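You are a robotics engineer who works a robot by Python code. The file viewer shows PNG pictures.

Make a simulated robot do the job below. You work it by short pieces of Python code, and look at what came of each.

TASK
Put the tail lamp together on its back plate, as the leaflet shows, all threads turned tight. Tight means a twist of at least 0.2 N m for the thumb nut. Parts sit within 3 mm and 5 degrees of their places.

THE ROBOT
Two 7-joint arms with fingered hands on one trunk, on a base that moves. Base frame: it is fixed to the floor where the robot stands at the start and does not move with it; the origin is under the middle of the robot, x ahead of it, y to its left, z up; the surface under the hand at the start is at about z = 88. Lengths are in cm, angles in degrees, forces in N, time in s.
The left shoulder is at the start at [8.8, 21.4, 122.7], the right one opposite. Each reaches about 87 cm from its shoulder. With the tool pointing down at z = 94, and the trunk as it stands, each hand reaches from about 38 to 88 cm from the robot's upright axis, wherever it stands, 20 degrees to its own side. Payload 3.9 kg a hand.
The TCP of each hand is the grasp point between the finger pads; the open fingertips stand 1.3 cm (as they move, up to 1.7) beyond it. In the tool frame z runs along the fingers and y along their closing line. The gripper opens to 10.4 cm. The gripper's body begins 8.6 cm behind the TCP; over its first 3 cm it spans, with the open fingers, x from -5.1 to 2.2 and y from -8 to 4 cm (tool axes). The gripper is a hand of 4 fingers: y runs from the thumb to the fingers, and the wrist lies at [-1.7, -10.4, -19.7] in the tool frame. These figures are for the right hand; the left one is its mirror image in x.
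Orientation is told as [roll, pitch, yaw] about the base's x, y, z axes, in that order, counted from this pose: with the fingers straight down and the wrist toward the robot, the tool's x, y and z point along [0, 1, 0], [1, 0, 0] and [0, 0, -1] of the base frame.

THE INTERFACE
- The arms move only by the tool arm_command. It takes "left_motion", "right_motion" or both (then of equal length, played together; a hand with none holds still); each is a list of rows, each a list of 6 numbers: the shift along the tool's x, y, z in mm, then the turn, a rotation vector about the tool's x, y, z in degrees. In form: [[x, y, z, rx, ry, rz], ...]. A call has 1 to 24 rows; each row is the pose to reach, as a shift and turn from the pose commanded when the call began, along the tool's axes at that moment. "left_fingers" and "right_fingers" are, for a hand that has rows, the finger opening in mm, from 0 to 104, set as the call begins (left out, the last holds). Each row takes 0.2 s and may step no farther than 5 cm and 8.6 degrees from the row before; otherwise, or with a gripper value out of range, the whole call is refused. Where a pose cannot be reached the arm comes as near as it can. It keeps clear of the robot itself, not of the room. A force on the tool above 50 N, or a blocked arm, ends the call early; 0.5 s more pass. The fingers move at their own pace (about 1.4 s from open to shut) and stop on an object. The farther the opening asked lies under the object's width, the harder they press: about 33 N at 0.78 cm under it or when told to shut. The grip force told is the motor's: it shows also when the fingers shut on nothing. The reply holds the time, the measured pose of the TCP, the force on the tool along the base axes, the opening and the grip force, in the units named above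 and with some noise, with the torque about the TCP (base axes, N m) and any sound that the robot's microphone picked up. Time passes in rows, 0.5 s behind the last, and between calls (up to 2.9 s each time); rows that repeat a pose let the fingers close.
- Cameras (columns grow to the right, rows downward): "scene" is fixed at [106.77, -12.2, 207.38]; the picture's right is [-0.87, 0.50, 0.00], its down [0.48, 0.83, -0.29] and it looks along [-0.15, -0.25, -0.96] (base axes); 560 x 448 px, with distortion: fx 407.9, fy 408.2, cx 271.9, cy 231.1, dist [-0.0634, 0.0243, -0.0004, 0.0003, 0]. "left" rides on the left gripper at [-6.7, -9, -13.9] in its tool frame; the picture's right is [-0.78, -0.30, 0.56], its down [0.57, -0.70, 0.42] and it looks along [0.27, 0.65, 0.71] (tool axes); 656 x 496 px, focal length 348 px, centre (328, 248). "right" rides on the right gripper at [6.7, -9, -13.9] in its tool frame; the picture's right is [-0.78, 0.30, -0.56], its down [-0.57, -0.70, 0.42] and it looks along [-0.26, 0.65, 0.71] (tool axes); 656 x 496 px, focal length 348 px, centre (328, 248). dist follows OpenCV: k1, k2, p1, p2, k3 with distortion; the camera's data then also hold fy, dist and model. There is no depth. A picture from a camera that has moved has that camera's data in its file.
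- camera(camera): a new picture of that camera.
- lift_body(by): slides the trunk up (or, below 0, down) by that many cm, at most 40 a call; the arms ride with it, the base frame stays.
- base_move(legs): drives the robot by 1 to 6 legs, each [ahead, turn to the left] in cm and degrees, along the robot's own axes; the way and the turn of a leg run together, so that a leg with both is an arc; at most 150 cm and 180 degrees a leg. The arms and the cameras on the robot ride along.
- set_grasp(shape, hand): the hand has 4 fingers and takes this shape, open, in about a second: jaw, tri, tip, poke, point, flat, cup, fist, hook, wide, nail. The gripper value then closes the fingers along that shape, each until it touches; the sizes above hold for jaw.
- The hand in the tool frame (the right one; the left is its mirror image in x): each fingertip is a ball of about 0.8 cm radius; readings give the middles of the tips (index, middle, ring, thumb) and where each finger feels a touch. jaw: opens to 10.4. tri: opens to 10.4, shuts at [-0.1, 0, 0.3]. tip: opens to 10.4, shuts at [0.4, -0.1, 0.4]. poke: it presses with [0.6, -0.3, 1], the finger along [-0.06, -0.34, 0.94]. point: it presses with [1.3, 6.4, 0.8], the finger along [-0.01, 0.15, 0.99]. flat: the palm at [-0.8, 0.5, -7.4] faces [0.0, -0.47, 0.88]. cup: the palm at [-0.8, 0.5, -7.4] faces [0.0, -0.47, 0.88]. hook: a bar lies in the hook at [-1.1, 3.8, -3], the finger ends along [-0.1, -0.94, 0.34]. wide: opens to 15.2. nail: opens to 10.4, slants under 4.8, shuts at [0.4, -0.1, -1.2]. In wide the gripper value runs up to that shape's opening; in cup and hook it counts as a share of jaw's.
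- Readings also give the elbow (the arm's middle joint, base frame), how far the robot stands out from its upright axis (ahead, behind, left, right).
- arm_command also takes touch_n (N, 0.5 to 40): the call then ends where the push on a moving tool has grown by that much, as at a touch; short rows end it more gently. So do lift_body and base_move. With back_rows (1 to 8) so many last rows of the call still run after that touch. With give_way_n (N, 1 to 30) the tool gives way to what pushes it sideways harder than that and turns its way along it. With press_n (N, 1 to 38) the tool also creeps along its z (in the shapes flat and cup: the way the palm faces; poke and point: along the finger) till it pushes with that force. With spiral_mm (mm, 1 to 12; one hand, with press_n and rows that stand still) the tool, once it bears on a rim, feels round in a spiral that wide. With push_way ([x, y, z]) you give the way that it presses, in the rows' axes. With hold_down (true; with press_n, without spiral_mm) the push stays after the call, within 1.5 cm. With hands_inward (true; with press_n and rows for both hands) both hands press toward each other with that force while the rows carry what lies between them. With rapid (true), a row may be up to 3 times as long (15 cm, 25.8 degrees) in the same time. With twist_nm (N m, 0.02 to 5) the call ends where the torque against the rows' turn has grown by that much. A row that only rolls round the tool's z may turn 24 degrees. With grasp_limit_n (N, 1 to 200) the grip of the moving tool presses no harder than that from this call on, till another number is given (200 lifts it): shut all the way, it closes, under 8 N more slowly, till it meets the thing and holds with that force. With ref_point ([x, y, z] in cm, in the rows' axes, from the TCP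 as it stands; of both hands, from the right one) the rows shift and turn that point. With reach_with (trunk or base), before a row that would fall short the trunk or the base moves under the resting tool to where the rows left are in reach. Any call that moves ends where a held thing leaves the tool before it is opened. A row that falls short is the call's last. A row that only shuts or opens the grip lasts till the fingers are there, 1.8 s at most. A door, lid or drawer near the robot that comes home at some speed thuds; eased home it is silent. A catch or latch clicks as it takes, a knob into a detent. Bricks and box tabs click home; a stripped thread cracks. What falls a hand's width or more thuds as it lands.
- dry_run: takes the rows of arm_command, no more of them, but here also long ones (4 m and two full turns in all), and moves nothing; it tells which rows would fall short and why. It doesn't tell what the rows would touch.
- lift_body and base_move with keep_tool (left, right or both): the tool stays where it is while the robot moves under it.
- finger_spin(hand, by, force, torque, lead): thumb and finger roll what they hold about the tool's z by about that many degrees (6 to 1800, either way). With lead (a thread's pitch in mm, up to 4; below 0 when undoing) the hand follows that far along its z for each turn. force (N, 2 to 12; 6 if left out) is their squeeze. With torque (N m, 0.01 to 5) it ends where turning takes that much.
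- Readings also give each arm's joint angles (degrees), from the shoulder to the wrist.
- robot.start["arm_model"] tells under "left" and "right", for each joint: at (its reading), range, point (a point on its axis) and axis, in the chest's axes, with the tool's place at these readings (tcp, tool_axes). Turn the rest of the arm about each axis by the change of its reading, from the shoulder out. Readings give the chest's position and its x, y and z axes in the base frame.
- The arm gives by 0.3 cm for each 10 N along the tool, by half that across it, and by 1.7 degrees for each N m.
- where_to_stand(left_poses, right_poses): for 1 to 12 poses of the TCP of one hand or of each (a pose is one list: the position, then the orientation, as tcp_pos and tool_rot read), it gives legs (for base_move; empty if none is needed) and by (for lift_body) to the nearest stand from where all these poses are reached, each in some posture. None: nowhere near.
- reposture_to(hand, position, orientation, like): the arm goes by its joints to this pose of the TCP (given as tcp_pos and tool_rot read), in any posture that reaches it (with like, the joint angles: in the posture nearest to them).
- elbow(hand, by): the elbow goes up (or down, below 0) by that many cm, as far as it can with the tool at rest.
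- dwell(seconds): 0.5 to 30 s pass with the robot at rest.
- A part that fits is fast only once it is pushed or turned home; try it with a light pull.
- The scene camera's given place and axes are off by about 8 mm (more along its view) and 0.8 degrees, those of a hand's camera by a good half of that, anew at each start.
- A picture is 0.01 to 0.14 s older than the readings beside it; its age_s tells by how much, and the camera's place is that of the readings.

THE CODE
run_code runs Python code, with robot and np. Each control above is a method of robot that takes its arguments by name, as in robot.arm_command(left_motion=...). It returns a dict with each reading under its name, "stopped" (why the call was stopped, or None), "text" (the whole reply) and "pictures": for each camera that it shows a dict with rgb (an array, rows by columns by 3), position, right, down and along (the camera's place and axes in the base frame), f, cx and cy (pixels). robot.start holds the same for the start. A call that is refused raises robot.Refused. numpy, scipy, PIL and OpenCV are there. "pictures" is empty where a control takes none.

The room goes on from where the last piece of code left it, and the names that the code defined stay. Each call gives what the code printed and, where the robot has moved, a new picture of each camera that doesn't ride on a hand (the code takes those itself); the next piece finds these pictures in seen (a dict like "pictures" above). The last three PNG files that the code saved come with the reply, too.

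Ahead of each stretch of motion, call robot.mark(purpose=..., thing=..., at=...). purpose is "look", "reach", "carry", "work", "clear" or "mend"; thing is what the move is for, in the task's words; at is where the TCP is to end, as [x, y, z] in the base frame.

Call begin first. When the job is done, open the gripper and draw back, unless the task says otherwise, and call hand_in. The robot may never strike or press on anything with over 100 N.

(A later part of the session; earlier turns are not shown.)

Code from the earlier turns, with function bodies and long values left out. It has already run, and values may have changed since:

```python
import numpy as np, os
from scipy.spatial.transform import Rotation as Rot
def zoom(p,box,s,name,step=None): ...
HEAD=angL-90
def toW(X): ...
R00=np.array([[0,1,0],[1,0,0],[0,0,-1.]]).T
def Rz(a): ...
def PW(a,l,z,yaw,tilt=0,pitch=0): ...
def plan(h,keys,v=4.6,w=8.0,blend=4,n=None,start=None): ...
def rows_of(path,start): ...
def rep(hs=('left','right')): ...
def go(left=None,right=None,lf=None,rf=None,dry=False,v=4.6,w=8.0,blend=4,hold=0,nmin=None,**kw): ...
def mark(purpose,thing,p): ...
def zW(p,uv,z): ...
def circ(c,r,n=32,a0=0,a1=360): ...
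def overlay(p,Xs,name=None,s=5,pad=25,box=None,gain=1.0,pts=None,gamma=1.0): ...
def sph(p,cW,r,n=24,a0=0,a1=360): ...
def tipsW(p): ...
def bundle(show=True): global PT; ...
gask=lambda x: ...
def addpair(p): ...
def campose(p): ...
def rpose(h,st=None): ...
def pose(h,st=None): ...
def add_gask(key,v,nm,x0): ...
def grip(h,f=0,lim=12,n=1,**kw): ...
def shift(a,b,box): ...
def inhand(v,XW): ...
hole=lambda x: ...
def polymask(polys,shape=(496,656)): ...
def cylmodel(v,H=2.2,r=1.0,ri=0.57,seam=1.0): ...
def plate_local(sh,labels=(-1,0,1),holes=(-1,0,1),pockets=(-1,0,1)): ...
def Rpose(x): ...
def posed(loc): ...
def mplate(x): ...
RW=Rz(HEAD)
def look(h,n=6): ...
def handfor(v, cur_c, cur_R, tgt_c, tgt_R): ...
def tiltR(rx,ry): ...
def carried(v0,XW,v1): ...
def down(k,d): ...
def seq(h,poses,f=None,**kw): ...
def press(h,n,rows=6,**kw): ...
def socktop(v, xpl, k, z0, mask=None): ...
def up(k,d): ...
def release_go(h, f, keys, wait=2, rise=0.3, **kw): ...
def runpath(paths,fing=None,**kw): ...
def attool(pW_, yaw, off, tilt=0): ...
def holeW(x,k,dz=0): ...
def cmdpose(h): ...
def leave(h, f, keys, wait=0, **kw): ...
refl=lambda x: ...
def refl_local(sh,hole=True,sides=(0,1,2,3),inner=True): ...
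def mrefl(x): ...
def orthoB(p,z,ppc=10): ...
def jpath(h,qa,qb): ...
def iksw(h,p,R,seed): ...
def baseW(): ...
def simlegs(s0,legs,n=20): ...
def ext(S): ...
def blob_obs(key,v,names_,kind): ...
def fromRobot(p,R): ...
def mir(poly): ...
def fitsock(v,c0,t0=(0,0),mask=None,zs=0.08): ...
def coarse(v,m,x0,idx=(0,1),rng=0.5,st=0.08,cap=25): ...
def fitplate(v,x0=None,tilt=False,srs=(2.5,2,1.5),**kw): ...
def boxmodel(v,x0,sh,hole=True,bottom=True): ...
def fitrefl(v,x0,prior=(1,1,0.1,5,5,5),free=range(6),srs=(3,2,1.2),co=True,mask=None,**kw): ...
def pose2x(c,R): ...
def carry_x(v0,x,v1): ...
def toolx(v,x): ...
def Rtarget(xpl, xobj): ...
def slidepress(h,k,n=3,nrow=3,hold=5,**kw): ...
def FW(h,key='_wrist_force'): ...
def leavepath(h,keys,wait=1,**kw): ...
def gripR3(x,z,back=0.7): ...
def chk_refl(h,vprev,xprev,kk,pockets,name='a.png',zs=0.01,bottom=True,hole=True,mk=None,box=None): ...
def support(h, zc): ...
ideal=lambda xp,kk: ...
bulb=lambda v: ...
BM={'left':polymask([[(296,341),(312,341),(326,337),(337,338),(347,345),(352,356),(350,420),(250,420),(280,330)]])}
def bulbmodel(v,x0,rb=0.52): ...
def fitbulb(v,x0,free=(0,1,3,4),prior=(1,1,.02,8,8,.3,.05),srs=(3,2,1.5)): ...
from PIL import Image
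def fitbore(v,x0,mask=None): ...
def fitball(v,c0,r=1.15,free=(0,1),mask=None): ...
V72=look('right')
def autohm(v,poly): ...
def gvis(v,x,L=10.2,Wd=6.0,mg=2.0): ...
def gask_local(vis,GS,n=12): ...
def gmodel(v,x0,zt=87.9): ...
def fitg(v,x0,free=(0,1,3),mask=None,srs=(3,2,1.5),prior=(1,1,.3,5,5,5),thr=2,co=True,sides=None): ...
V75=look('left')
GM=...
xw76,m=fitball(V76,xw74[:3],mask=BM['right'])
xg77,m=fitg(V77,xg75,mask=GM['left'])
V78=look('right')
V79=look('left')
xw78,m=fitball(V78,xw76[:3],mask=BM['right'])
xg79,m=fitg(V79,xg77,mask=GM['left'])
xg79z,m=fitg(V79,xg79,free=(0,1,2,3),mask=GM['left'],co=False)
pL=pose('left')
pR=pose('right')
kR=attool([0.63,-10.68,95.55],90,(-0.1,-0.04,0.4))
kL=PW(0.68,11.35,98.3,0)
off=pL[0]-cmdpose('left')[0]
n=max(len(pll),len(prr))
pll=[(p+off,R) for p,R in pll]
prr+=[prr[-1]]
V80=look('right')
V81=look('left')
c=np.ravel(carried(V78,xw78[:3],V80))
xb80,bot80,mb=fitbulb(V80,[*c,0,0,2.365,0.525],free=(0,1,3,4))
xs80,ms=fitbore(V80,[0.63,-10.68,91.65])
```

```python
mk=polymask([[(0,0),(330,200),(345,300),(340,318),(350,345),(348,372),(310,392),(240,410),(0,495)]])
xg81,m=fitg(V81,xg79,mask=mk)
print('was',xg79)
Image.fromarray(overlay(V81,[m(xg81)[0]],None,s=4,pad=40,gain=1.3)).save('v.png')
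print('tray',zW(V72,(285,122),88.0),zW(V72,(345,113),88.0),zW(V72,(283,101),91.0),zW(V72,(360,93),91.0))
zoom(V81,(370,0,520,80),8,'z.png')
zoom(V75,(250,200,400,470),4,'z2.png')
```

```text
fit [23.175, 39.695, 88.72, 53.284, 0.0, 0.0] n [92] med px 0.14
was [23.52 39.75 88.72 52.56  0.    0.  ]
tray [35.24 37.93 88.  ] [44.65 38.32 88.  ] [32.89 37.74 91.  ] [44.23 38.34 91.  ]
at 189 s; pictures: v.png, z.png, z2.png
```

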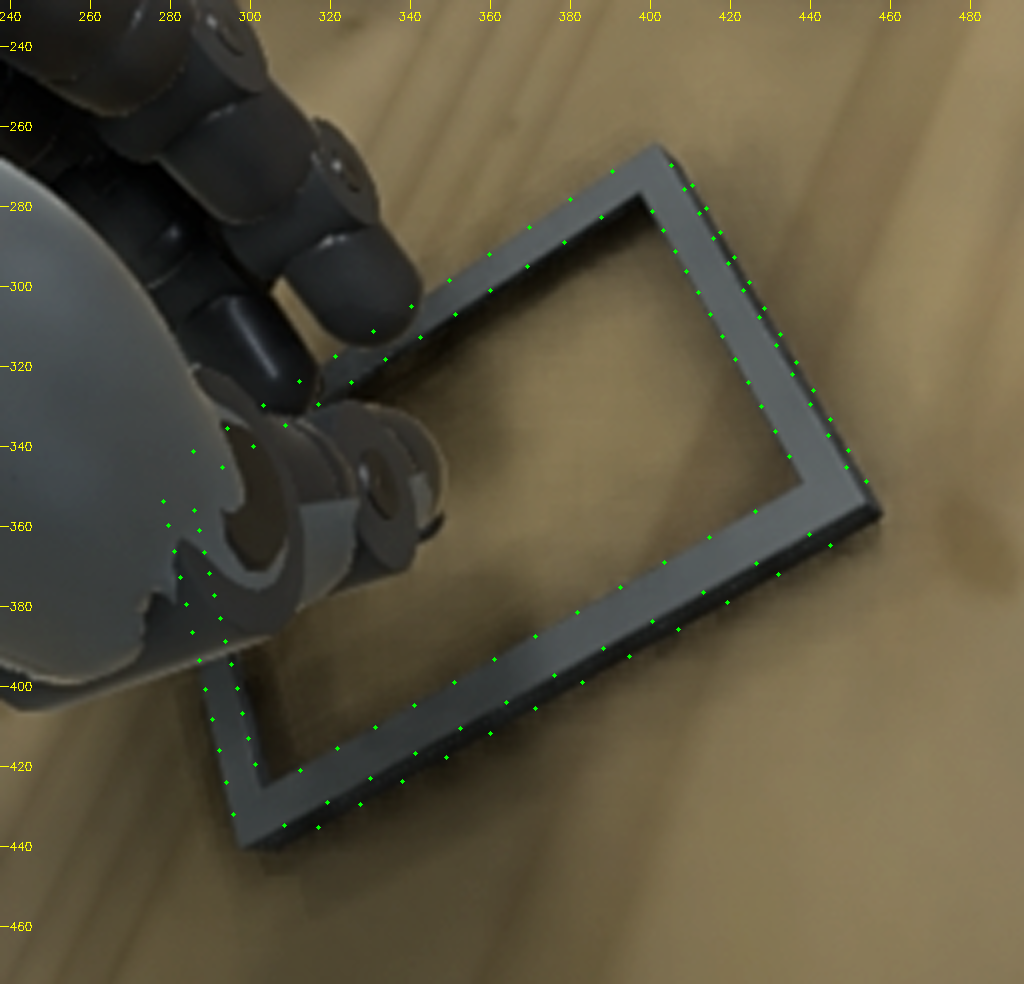

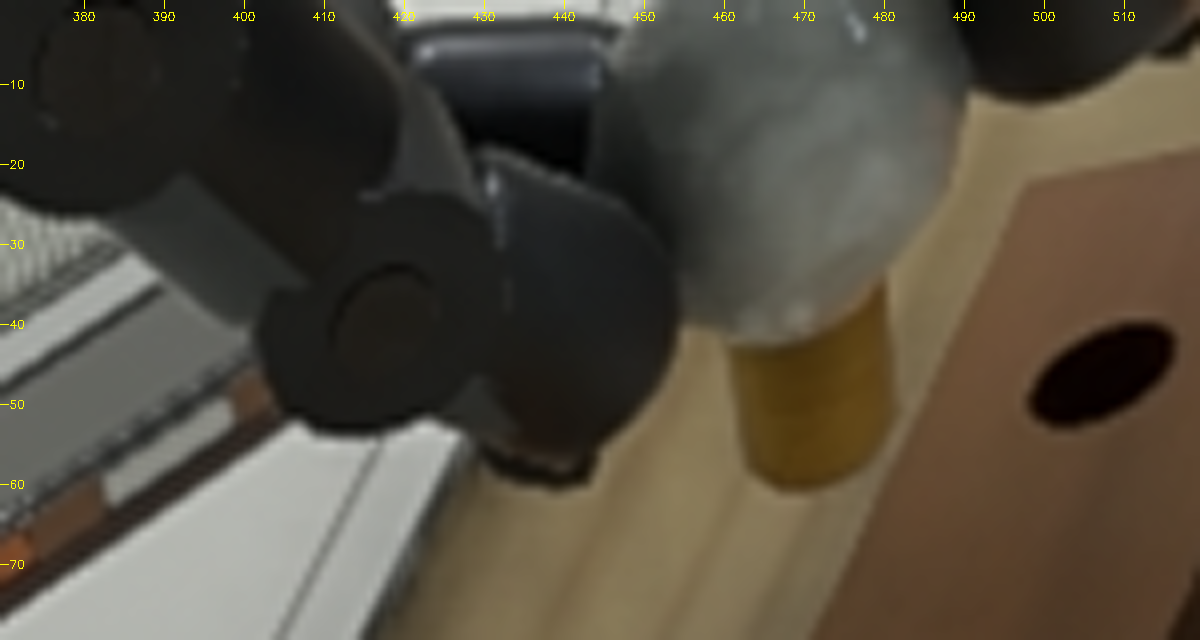

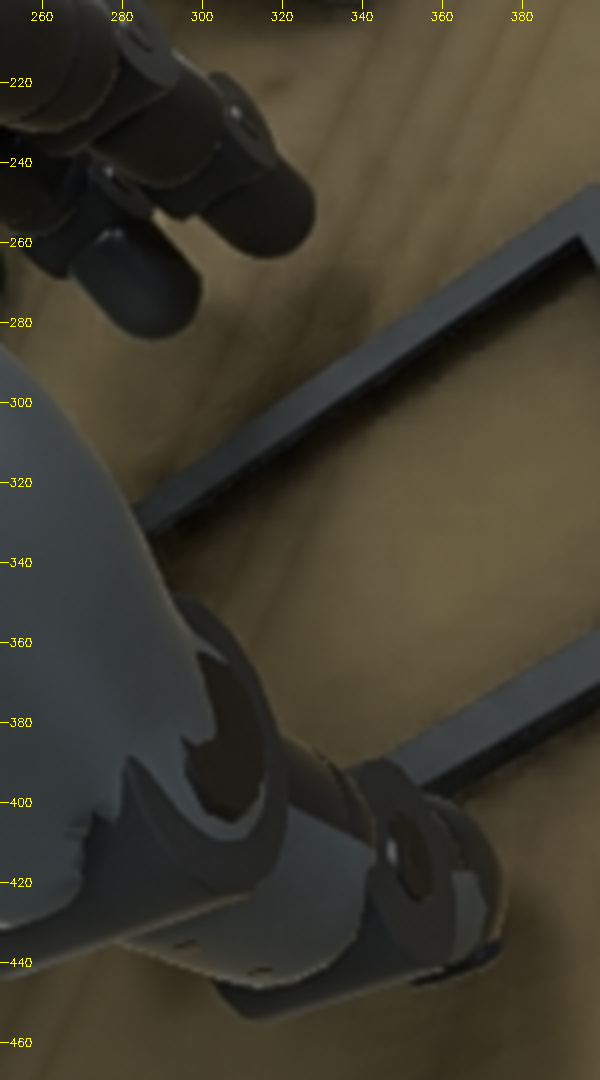

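```python
pL=pose('left'); pR=pose('right')
kR=attool([0.63,-10.68,95.55],90,(-0.1,-0.04,0.4))
prr=plan('right',[PW(18,17,99.5,40),PW(2.5,-8,100.9,86),up(kR,3.5),kR],blend=2.0,n=13)+[kR]
kL=PW(23.3,39.7,89.7,xg81[3]-90)
pll=[pL]*5+plan('left',[up(kL,1.5),kL],blend=1,n=7)
mark('carry','white bulb',kR)
r=runpath({'left':pll,'right':prr},{'left':72})
rep()
V82=look('right'); V83=look('left')
c=np.ravel(carried(V78,xw78[:3],V82)); print(c)
xb82,bot82,mb=fitbulb(V82,[*c,0,0,2.365,0.525],free=(0,1,3,4))
xs82,ms=fitbore(V82,[0.63,-10.68,91.65]); print(bot82,xs82)
overlay(V82,[mb(xb82)[0],ms(xs82)[0]],'o.png',s=10,gain=1.6)
xg83,m=fitg(V83,xg81,mask=GM['left']); print(inhand(V83,xg83[:3]))
Image.fromarray(overlay(V83,[m(xg83)[0]],None,s=4,pad=40,gain=1.3)).save('v.png')
```

```text
t 192.6 stopped None
left W [23.34 39.61 89.88] rpy [  0.12   0.13 -36.54] F [0.4, -0.4, -0.2] T [0.02, 0.0, -0.01] gap 7.17 grip 0.1
   q [55.2, 57.1, -70.8, 78.5, 84.0, -34.1, -6.8] elbow [-15.86  56.53 121.79] tips [[-1.07, 4.33, 0.28], [1.13, 4.29, 0.49], [2.99, -0.78, -5.4], [-0.04, -4.47, 0.26]]
right W [  0.23 -10.86  95.89] rpy [-0.24  0.13 89.71] F [0.3, -0.3, -0.1] T [0.0, -0.02, 0.0] gap 1.32 grip 6.7
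   q [8.2, 61.5, -11.9, 115.9, 94.7, -79.7, -59.1] elbow [-31.98 -32.27 114.59] tips [[0.8, 1.38, 0.49], [-1.12, 1.21, 0.37], [-3.06, -0.47, -6.53], [0.04, -1.82, 0.3]]
right_touch: [[0.63, 0.95, 0.25], [-0.66, 0.71, 0.28], -, [0.06, -1.29, 0.39]]
left joints allow a turn about the tool's z of: [40.0, 0.0]
right joints allow a turn about the tool's z of: [150.0, -150.0]
[  0.31 -10.9   95.49]
fit [0.293, -10.938, 95.491, 2.075, 1.837, 2.365, 0.525] n [42] med px 0.28
fit [0.655, -10.625, 91.65] n [45] med px 0.33
[  0.22 -10.85  93.13] [  0.66 -10.63  91.65]
fit [23.294, 39.768, 88.72, 53.303, 0.0, 0.0] n [75] med px 0.10
[[ 0.09 -0.13  1.16]]
at 193 s; pictures: scene, o.png, v.png
```

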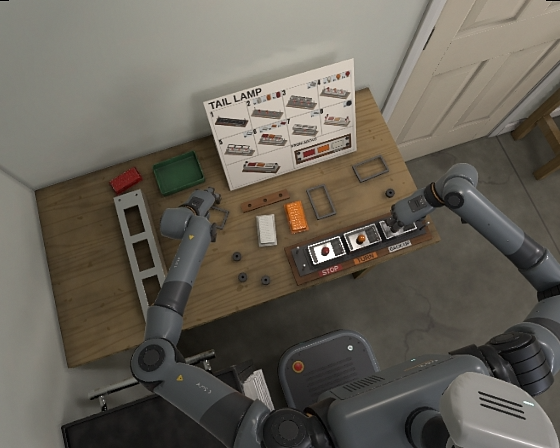

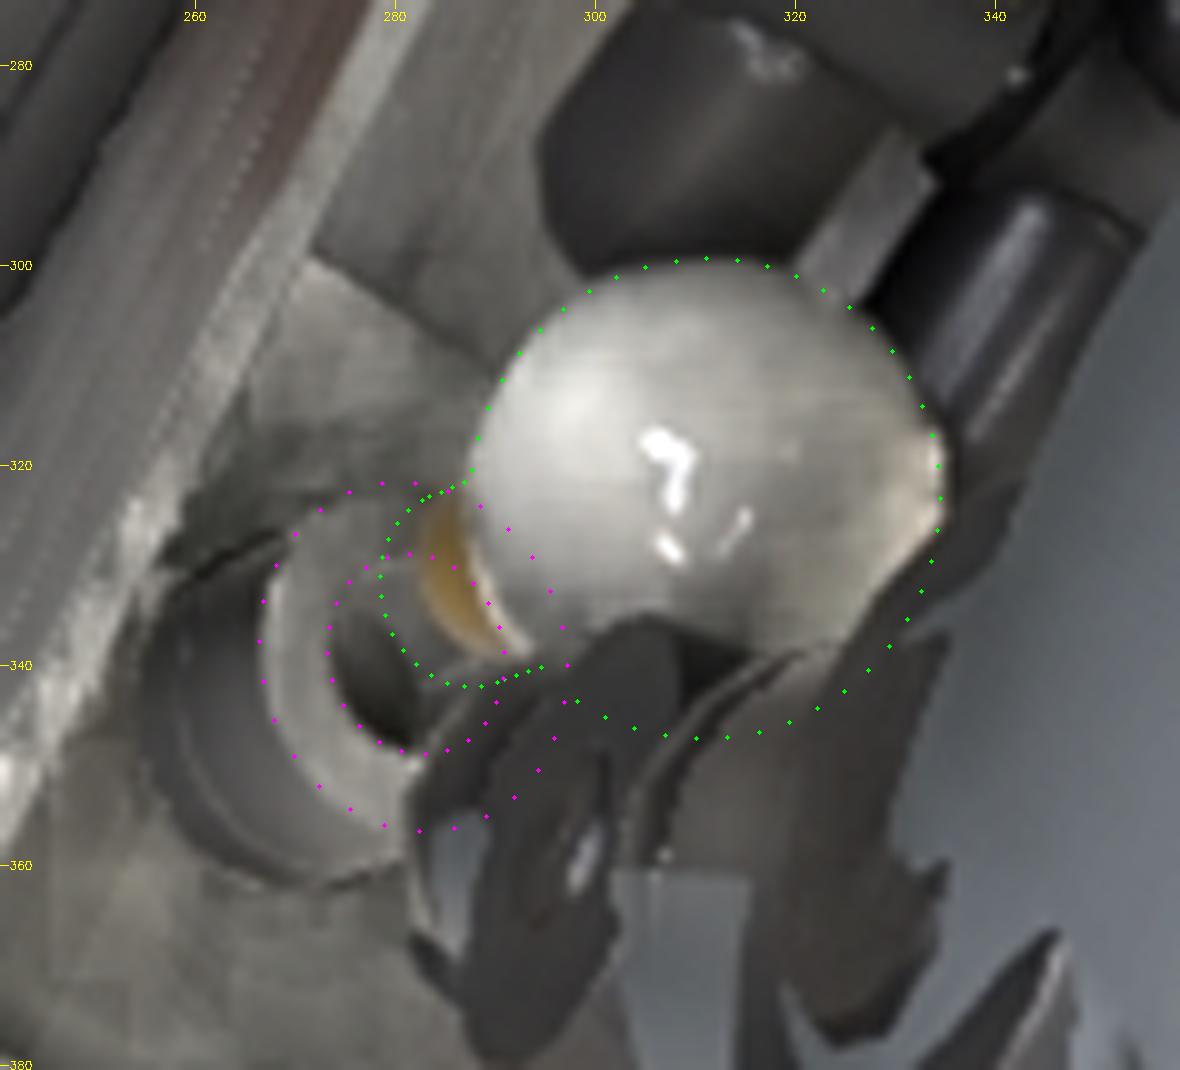

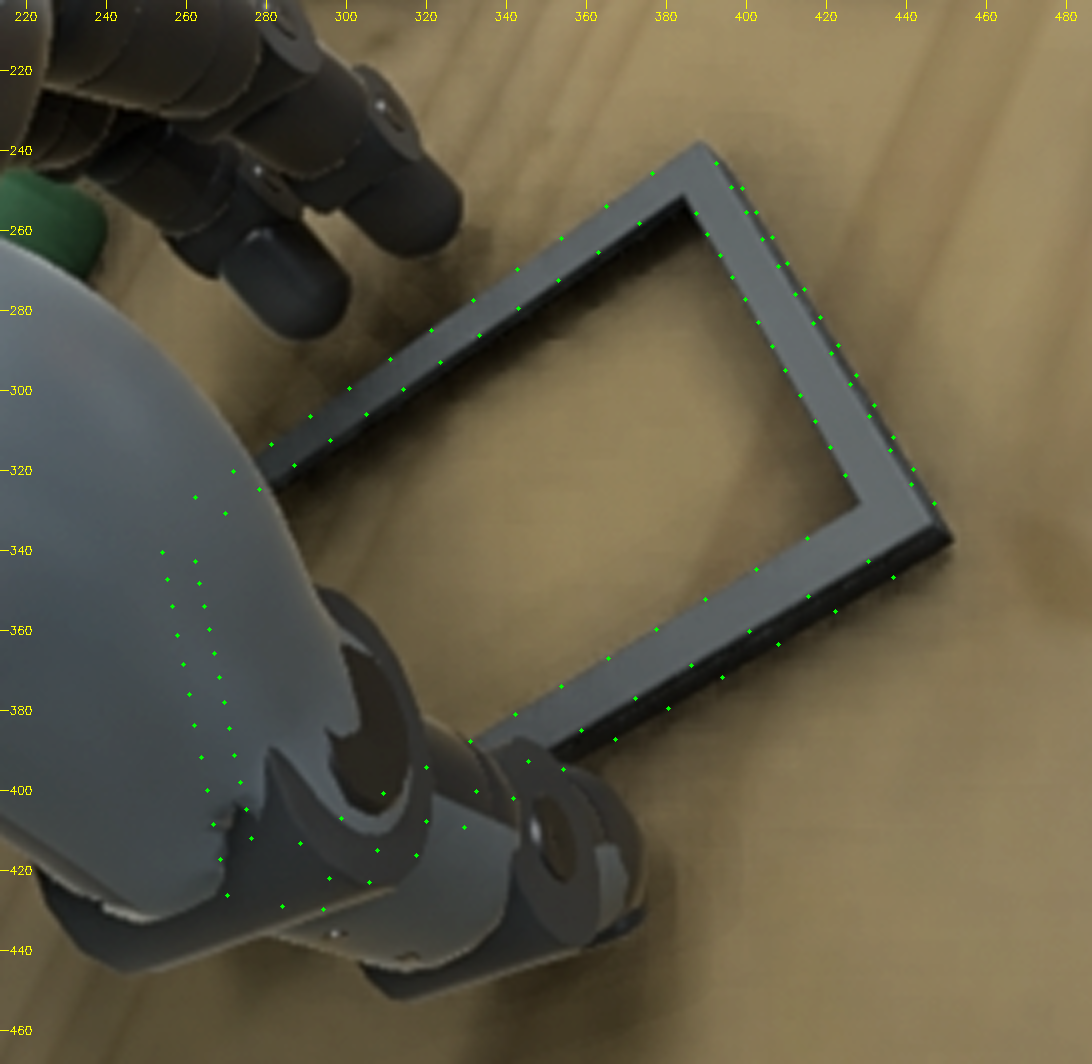

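```python
best=[]
for rx,ry in ((0,-5),(2,-5),(-2,-5),(4,-4),(0,-8)):
    x,b,mb=fitbulb(V82,[*xb82[:3],rx,ry,2.365,0.525],free=(0,1,3,4),srs=(2,1.5,1.2)); best.append((x,b,mb))
x,b,mb=best[0]; print(b)
# check with the side view from the left camera at the stop
i1=overlay(V82,[mb(x)[0]],None,s=10,gain=1.5,box=(265,290,345,360))
x80,b80,m80=fitbulb(V80,xb80,free=(0,1,3,4),srs=(2,1.5,1.2))
i2=overlay(V80,[m80(x80)[0]],None,s=10,gain=1.2,box=(265,290,345,360))
Image.fromarray(np.hstack([i1,i2])).save('o.png')
m81=bulbmodel(V81,x80)
overlay(V81,[m81(x80)[0]],'v.png',s=10,gain=1.3,box=(430,0,510,75))
print(x80,b80)
```

```text
fit [0.292, -10.938, 95.491, -2.754, -5.101, 2.365, 0.525] n [41] med px 0.22
fit [0.293, -10.938, 95.491, -0.86, -5.388, 2.365, 0.525] n [38] med px 0.20
fit [0.29, -10.948, 95.491, -2.512, -5.109, 2.365, 0.525] n [40] med px 0.21
fit [0.293, -10.945, 95.491, 8.26, -2.815, 2.365, 0.525] n [40] med px 0.16
fit [0.296, -10.941, 95.491, 0.656, -5.804, 2.365, 0.525] n [36] med px 0.16
[  0.5  -11.05  93.14]
fit [21.83, 21.733, 94.585, -1.294, -5.061, 2.365, 0.525] n [38] med px 0.35
[21.83 21.73 94.58 -1.29 -5.06  2.37  0.53] [22.04 21.68 92.23]
at 193 s; pictures: o.png, v.png
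```

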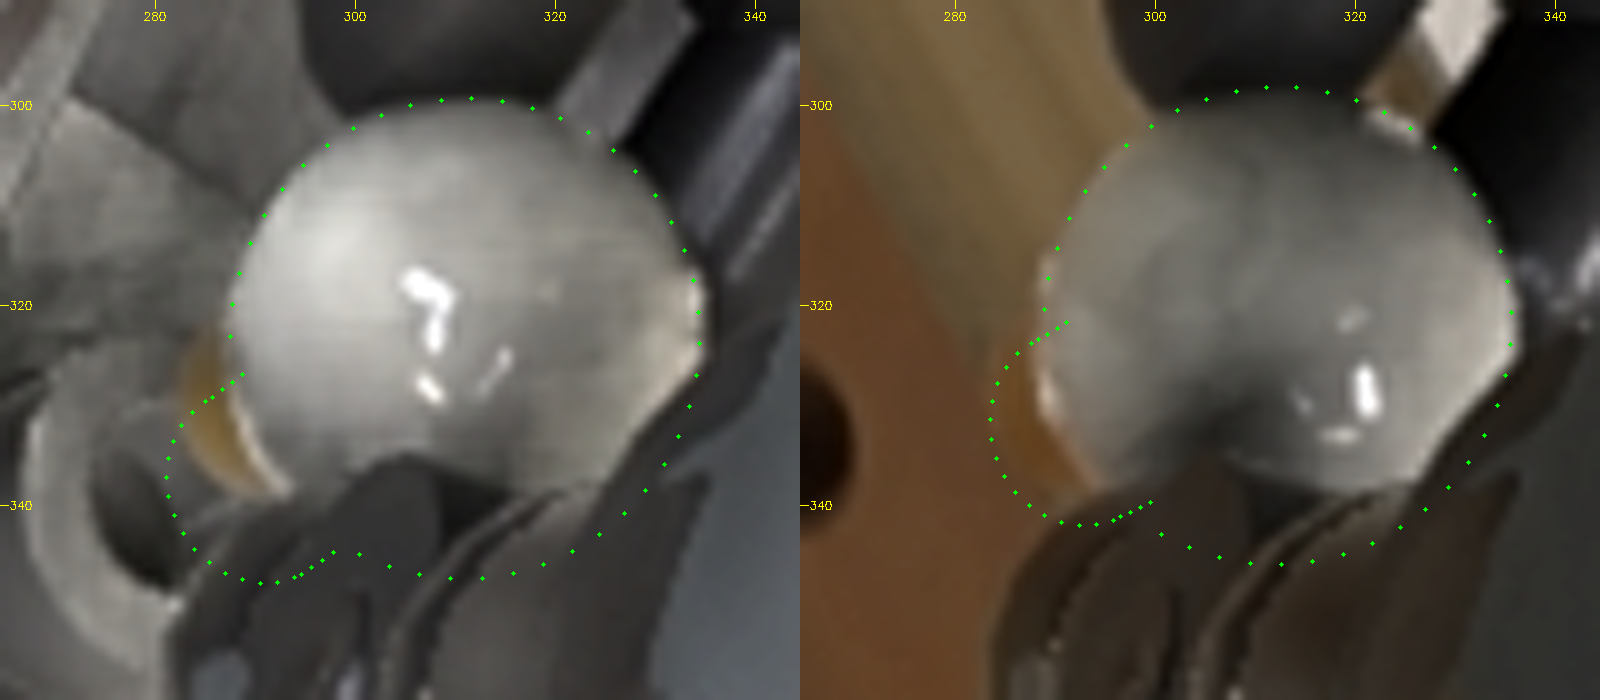

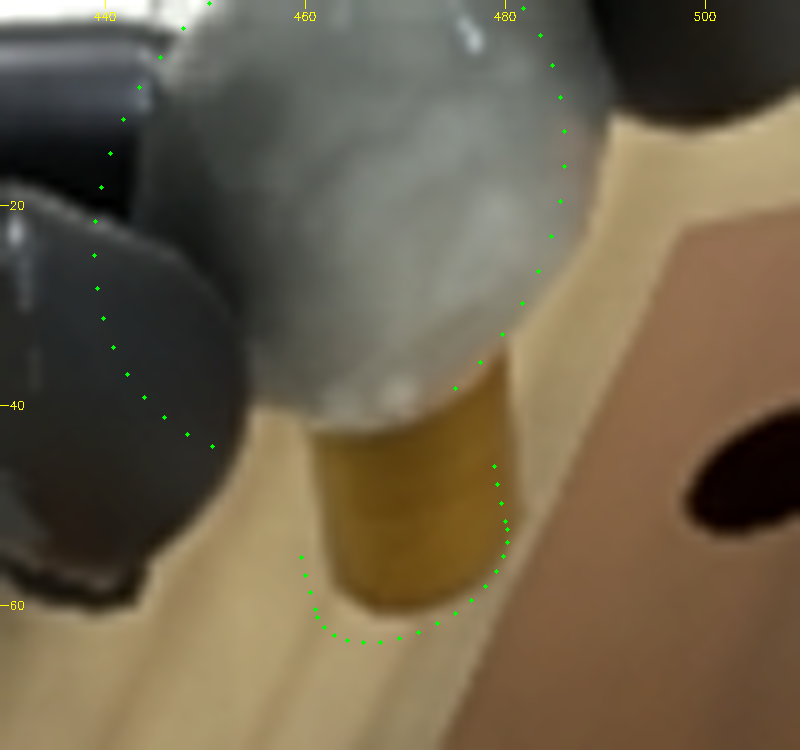

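```python
x,b,mb=best[3]; print(x,b)
k=handfor(V82,b,tiltR(7.5,-2.8),np.array([0.655,-10.625,92.1]),np.eye(3))
print(toW(k[0]))
mark('carry','white bulb',down(k,1.4))
go(right=[up(k,0.5),k],v=1.0,w=4,blend=0.3,nmin=3)
rep('right')
V84=look('right')
c=np.ravel(carried(V82,x[:3],V84)); print(c)
xb84,bot84,mb=fitbulb(V84,[*c,0.5,0,2.365,0.525],free=(0,1,3,4),srs=(2,1.5,1.2))
xs84,ms=fitbore(V84,xs82); print(bot84,xs84)
overlay(V84,[mb(xb84)[0],ms(xs84)[0]],'o.png',s=10,gain=1.5)
```

```text
[  0.29 -10.94  95.49   8.26  -2.82   2.37   0.53] [  0.41 -10.61  93.15]
[  0.61 -10.52  94.85]
t 193.7 stopped None
right W [  0.77 -10.41  94.98] rpy [ 2.69  7.38 89.99] F [0.4, 0.0, -0.4] T [-0.01, -0.01, 0.01] gap 1.35 grip 7.2
   q [14.4, 60.9, -19.3, 115.1, 88.5, -82.5, -53.1] elbow [-29.32 -31.65 114.74] tips [[0.8, 1.38, 0.49], [-1.12, 1.21, 0.37], [-3.06, -0.47, -6.53], [0.04, -1.82, 0.3]]
right_touch: [[0.59, 0.9, 0.33], [-0.66, 0.73, 0.31], -, [0.02, -1.21, 0.43]]
right joints allow a turn about the tool's z of: [170.0, -150.0]
[  0.81 -10.54  94.59]
fit [0.808, -10.543, 94.589, 1.315, 1.469, 2.365, 0.525] n [41] med px 0.25
fit [0.681, -10.552, 91.65] n [46] med px 0.27
[  0.75 -10.49  92.23] [  0.68 -10.55  91.65]
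at 194 s; pictures: scene, o.png
```

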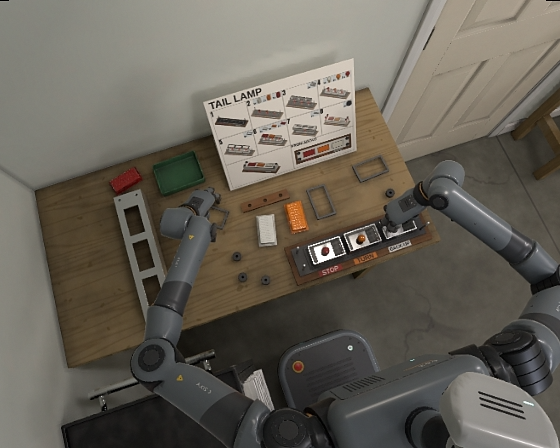

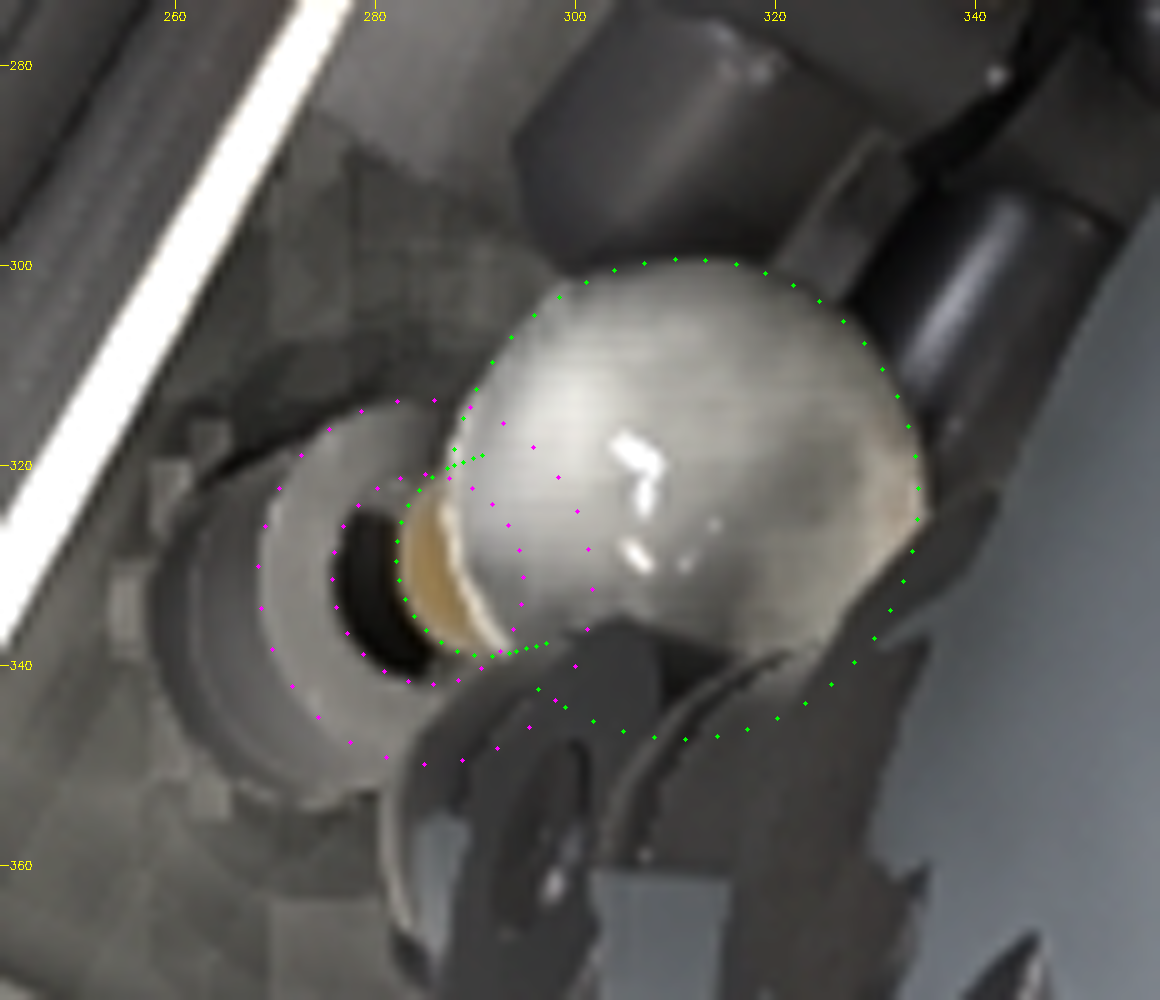

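```python
p0=pose('right')
mark('work','white bulb',down(p0,1.5))
k=(p0[0]+RW@np.array([-0.07,-0.06,0]),p0[1])
slidepress('right',k,n=6,nrow=1,hold=7)
rep('right'); print(FW('right'))
V85=look('right')
c=np.ravel(carried(V84,xb84[:3],V85)); print(c)
xb85,m=fitball(V85,c,mask=BM['right'])
overlay(V85,[m(xb85)[0],circ([0.68,-10.55,91.65],1.0,24)[0]],'o.png',s=10,gain=1.6)
```

```text
t 195.8 stopped None
right W [  0.69 -10.33  93.34] rpy [ 2.63  7.2  89.99] F [0.3, 1.1, 3.4] T [-0.04, -0.07, 0.01] gap 1.43 grip 9.6
   q [13.6, 60.1, -20.5, 114.0, 87.2, -81.1, -54.4] elbow [-29.28 -31.18 114.24] tips [[0.8, 1.38, 0.49], [-1.1, 1.09, 0.4], [-3.06, -0.47, -6.53], [-0.11, -1.86, 0.28]]
left_mean force: [0.06, 0.04, 0.01]
right_mean force: [-0.29, 0.41, 0.92]
right_touch: [[0.62, 0.88, 0.31], [-0.66, 0.76, 0.34], -, [-0.04, -1.31, 0.36]]
right joints allow a turn about the tool's z of: [180.0, -150.0]
heard: snap
(array([-0.35, -0.36,  0.92]), array([ 0.08, -0.03,  0.01]))
[  0.73 -10.46  92.96]
fit [0.732, -10.427, 92.956, 1.15] n [27] med px 0.48
at 196 s; pictures: scene, o.png
```

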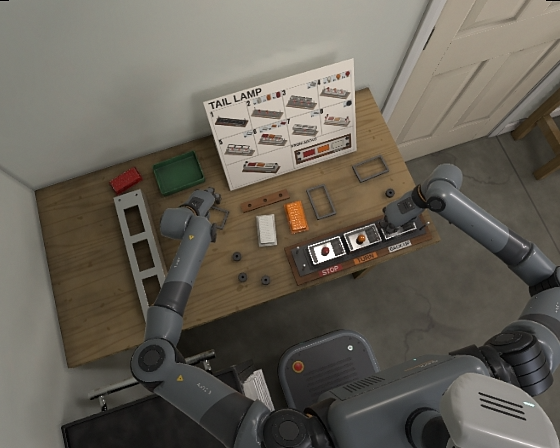

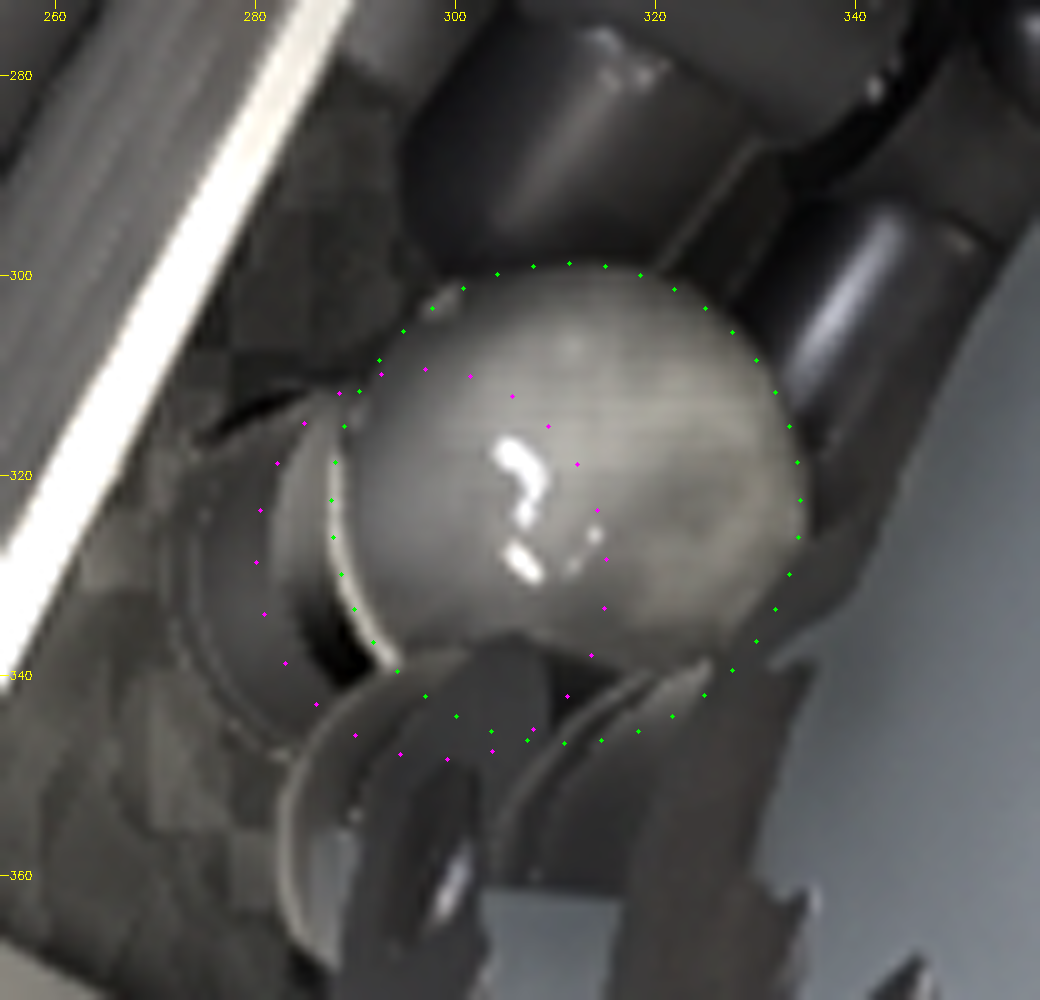

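```python
hovR=PW(21.55,-12.45,97.5,4)
pr=leavepath('right',[PW(0.7,-10.4,97.8,90,4),PW(3,-10.6,101,80),PW(17,-12,100.5,18),hovR],wait=2,blend=2.5)
pL=pose('left'); kL=(pL[0]+pL[1]@np.array([0.05,-0.12,0.42]),pL[1])
pl=[pL]*(len(pr)-3)+plan('left',[kL],n=3)
for i in range(0,len(pr),2): print(i,toW(pr[i][0]),Rot.from_matrix(Rz(-HEAD)@pr[i][1]@R00.T).as_euler('xyz',degrees=True))
print(robot.dry_run(left_motion=rows_of(pl,pL),right_motion=rows_of(pr,pose('right')))['text'])
```

```text
0 [  0.69 -10.33  93.55] [ 2.63  7.2  89.99]
2 [  0.7  -10.37  95.83] [ 3.33  3.51 90.01]
4 [  3.67 -10.67 100.9 ] [ 0.35  0.08 77.02]
6 [  7.26 -11.03 101.05] [ 0.02  0.16 61.16]
8 [ 10.84 -11.38 100.92] [-0.01  0.19 45.28]
10 [ 14.43 -11.74 100.8 ] [-0.02  0.11 29.4 ]
12 [ 18.48 -12.15  99.7 ] [-0.    0.01 13.52]
14 [ 21.55 -12.45  97.7 ] [0. 0. 4.]
every row is in reach
left fingertips at the last pose, as now bent (base frame): [[100.8, -58.2, 89.0], [102.3, -59.9, 89.0], [107.3, -57.9, 94.8], [108.1, -53.1, 89.1]]
right fingertips at the last pose, as now bent (base frame): [[54.4, -46.2, 97.2], [52.5, -45.7, 97.2], [50.8, -44.0, 104.1], [53.9, -42.8, 97.3]]
at 196 s; pictures: scene
```

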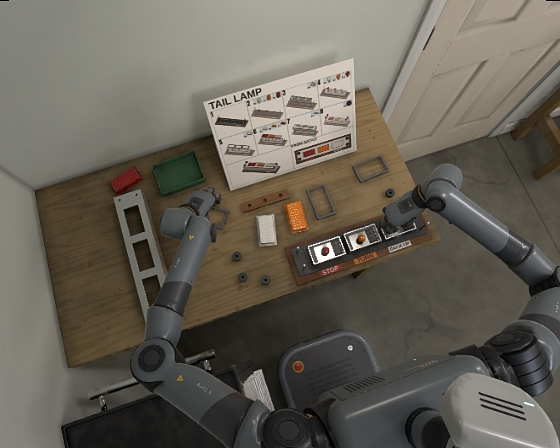

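```python
mark('reach','gasket',hovR)
r=runpath({'left':pl,'right':pr},{'right':33})
rep()
V86=look('right')
mark('mend','gasket',down(pose('left'),0.2))
press('left',6,rows=7,left_fingers=0,grasp_limit_n=4.5)
rep('left')
V87=look('left')
xg87,m=fitg(V87,xg83,mask=GM['left'],free=(0,1,2,3)); print(inhand(V87,xg87[:3]))
Image.fromarray(overlay(V87,[m(xg87)[0]],None,s=4,pad=40,gain=1.3)).save('v.png')
Image.fromarray(V86['rgb']).resize((1312,992)).save('o.png')
```

```text
t 199.4 stopped None
left W [23.38 39.79 89.34] rpy [  0.21   0.05 -36.57] F [-0.3, 0.1, -0.9] T [0.02, 0.0, -0.04] gap 7.17 grip 0.1
   q [54.8, 56.7, -70.8, 77.9, 84.1, -33.7, -7.3] elbow [-15.73  56.8  120.95] tips [[-1.07, 4.33, 0.28], [1.13, 4.29, 0.49], [2.99, -0.78, -5.4], [-0.04, -4.47, 0.26]]
right W [ 21.52 -12.55  97.64] rpy [0.09 0.1  4.36] F [0.1, 0.4, 0.3] T [-0.05, 0.0, -0.01] gap 3.26 grip 0.0
   q [29.4, 45.5, -27.3, 94.7, 36.6, -66.5, 29.2] elbow [-21.69 -25.39 111.45] tips [[0.89, 2.37, 0.39], [-1.12, 2.33, 0.4], [-3.01, -0.76, -5.34], [0.05, -2.47, 0.39]]
left joints allow a turn about the tool's z of: [40.0, 0.0]
right joints allow a turn about the tool's z of: [130.0, -90.0]
t 202.2 stopped None
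left W [23.3  39.77 89.33] rpy [  0.29  -0.1  -36.59] F [0.8, 1.3, 5.7] T [0.03, 0.01, 0.01] gap 5.62 grip 4.4
   q [54.6, 56.5, -70.8, 77.5, 84.0, -33.5, -7.5] elbow [-15.93  56.52 121.32] tips [[-0.97, 3.53, 0.4], [1.12, 3.47, 0.43], [3.09, -0.59, -6.21], [-0.02, -3.78, 0.32]]
left_mean force: [0.68, 0.77, 6.2]
left_touch: [[-1.17, 3.12, 0.7], [0.99, 3.09, 0.92], -, [-0.12, -3.57, 0.68]]
right_mean force: [0.31, 0.01, -0.15]
left joints allow a turn about the tool's z of: [40.0, 0.0]
fit [23.275, 39.842, 88.762, 53.123, 0.0, 0.0] n [74] med px 0.11
[[ 0.05 -0.06  0.57]]
at 202 s; pictures: scene, v.png, o.png
```

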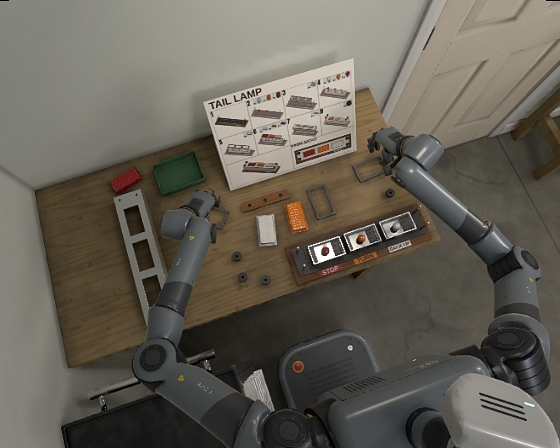

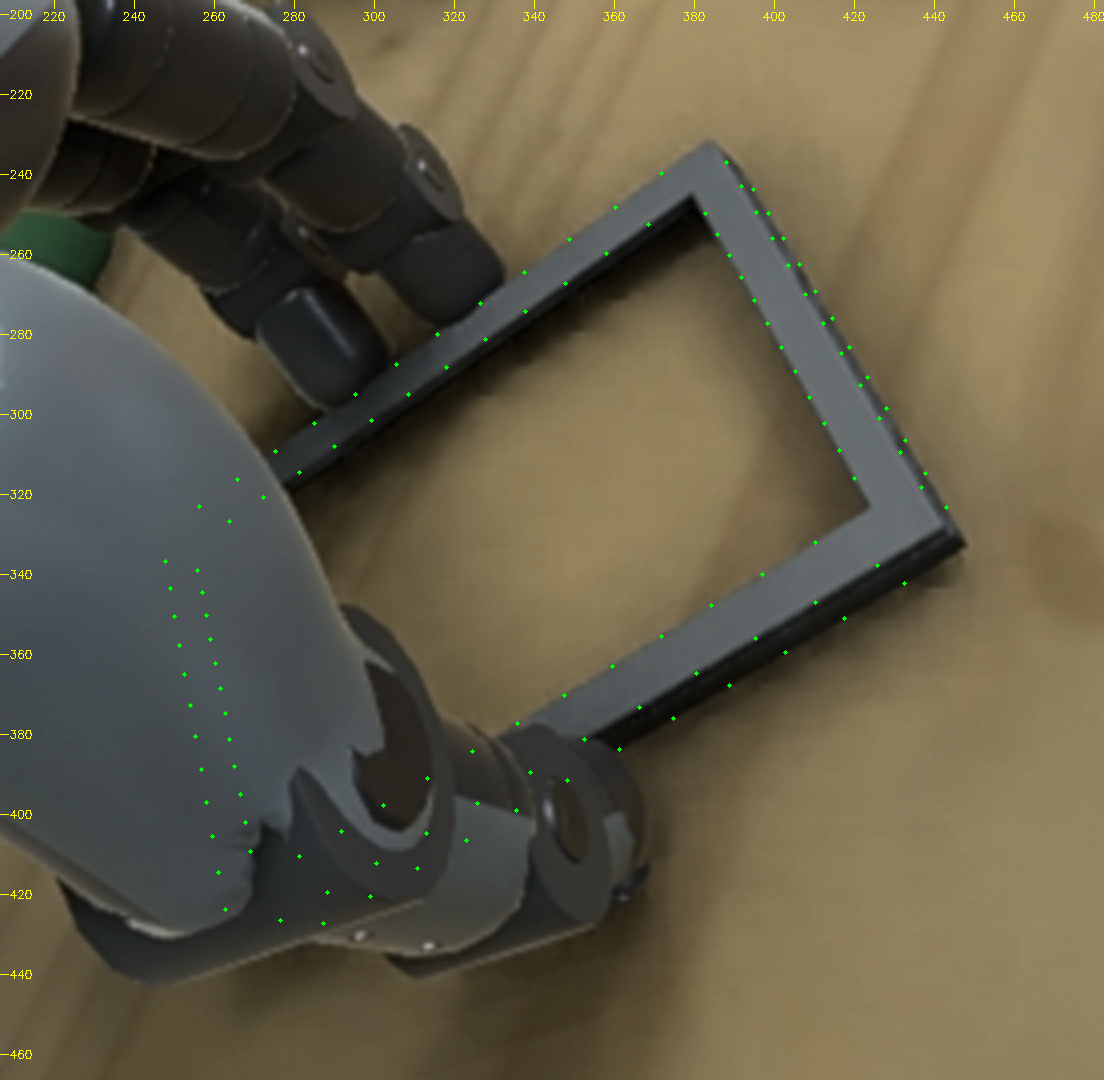

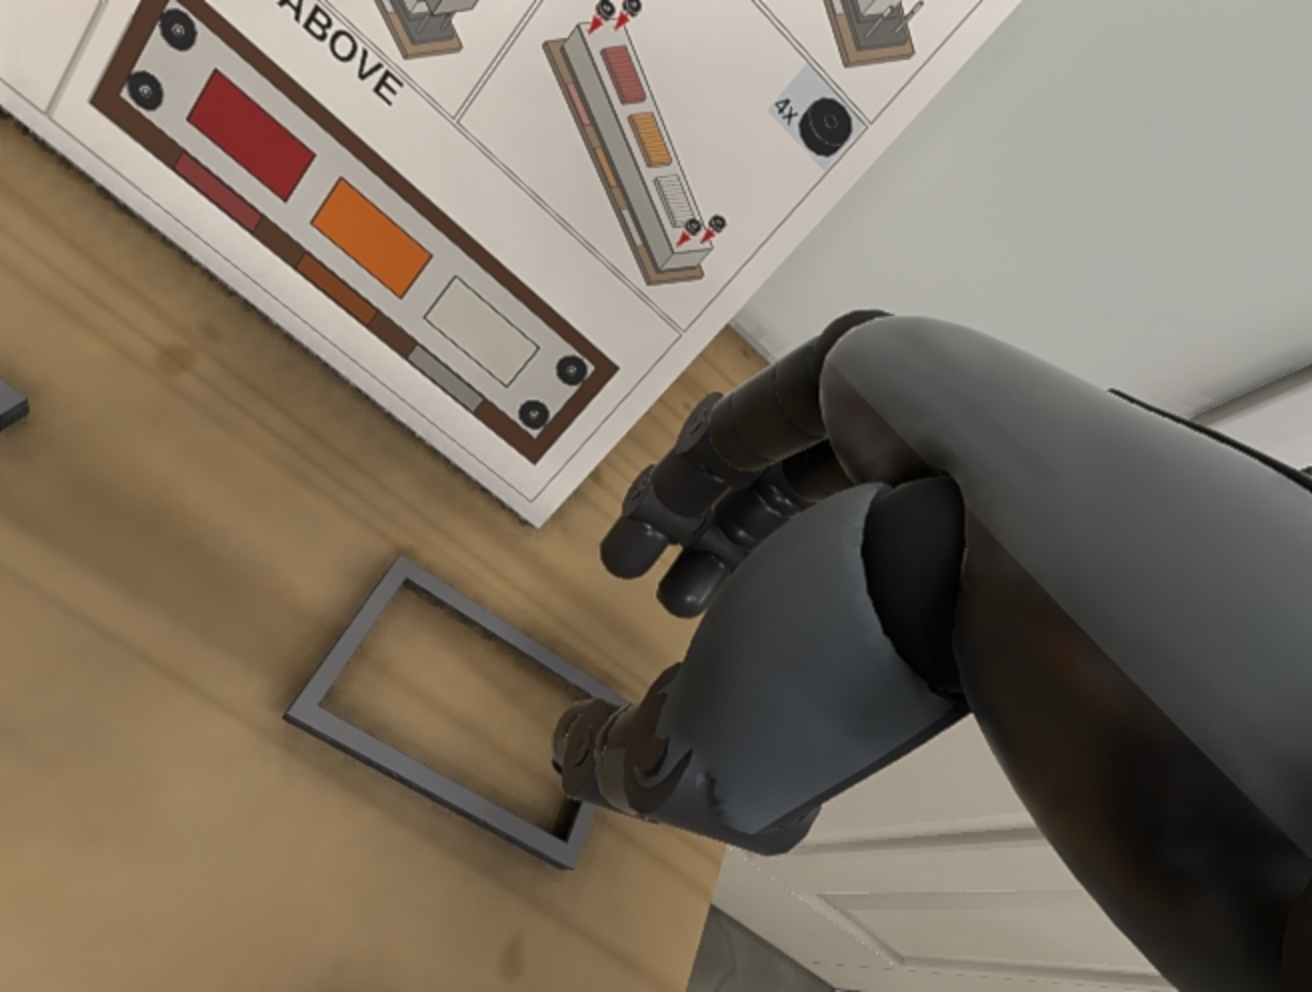

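```python
pL=pose('left')
mark('carry','gasket',up(pL,1.5))
seq('left',[up(pL,z) for z in (0.4,0.9,1.5,1.9)])
rep('left')
V88=look('left')
c=np.ravel(carried(V87,xg87[:3],V88)); print(c)
xg88,m=fitg(V88,[*c,xg87[3],0,0],mask=GM['left'],free=(0,1,2,3,4,5)); print(inhand(V88,xg88[:3]))
Image.fromarray(overlay(V88,[m(xg88)[0]],None,s=4,pad=40,gain=1.3)).save('v.png')
```

```text
t 203.4 stopped None
left W [23.34 39.81 90.82] rpy [  0.24   0.03 -36.6 ] F [0.1, 1.0, -0.3] T [0.0, 0.03, 0.01] gap 5.58 grip 4.2
   q [55.3, 58.2, -70.0, 79.7, 84.0, -35.0, -6.4] elbow [-16.27  57.01 121.91] tips [[-0.97, 3.53, 0.4], [1.12, 3.47, 0.43], [3.09, -0.59, -6.21], [-0.02, -3.78, 0.32]]
left_touch: [[-0.97, 2.83, 0.43], [1.07, 2.93, 0.41], -, [0.01, -3.15, 0.47]]
left joints allow a turn about the tool's z of: [40.0, 0.0]
[23.32 39.88 90.26]
fit [23.313, 39.878, 90.227, 53.066, 0.361, -0.779] n [74] med px 0.13
[[ 0.04 -0.06  0.6 ]]
at 203 s; pictures: scene, v.png
```

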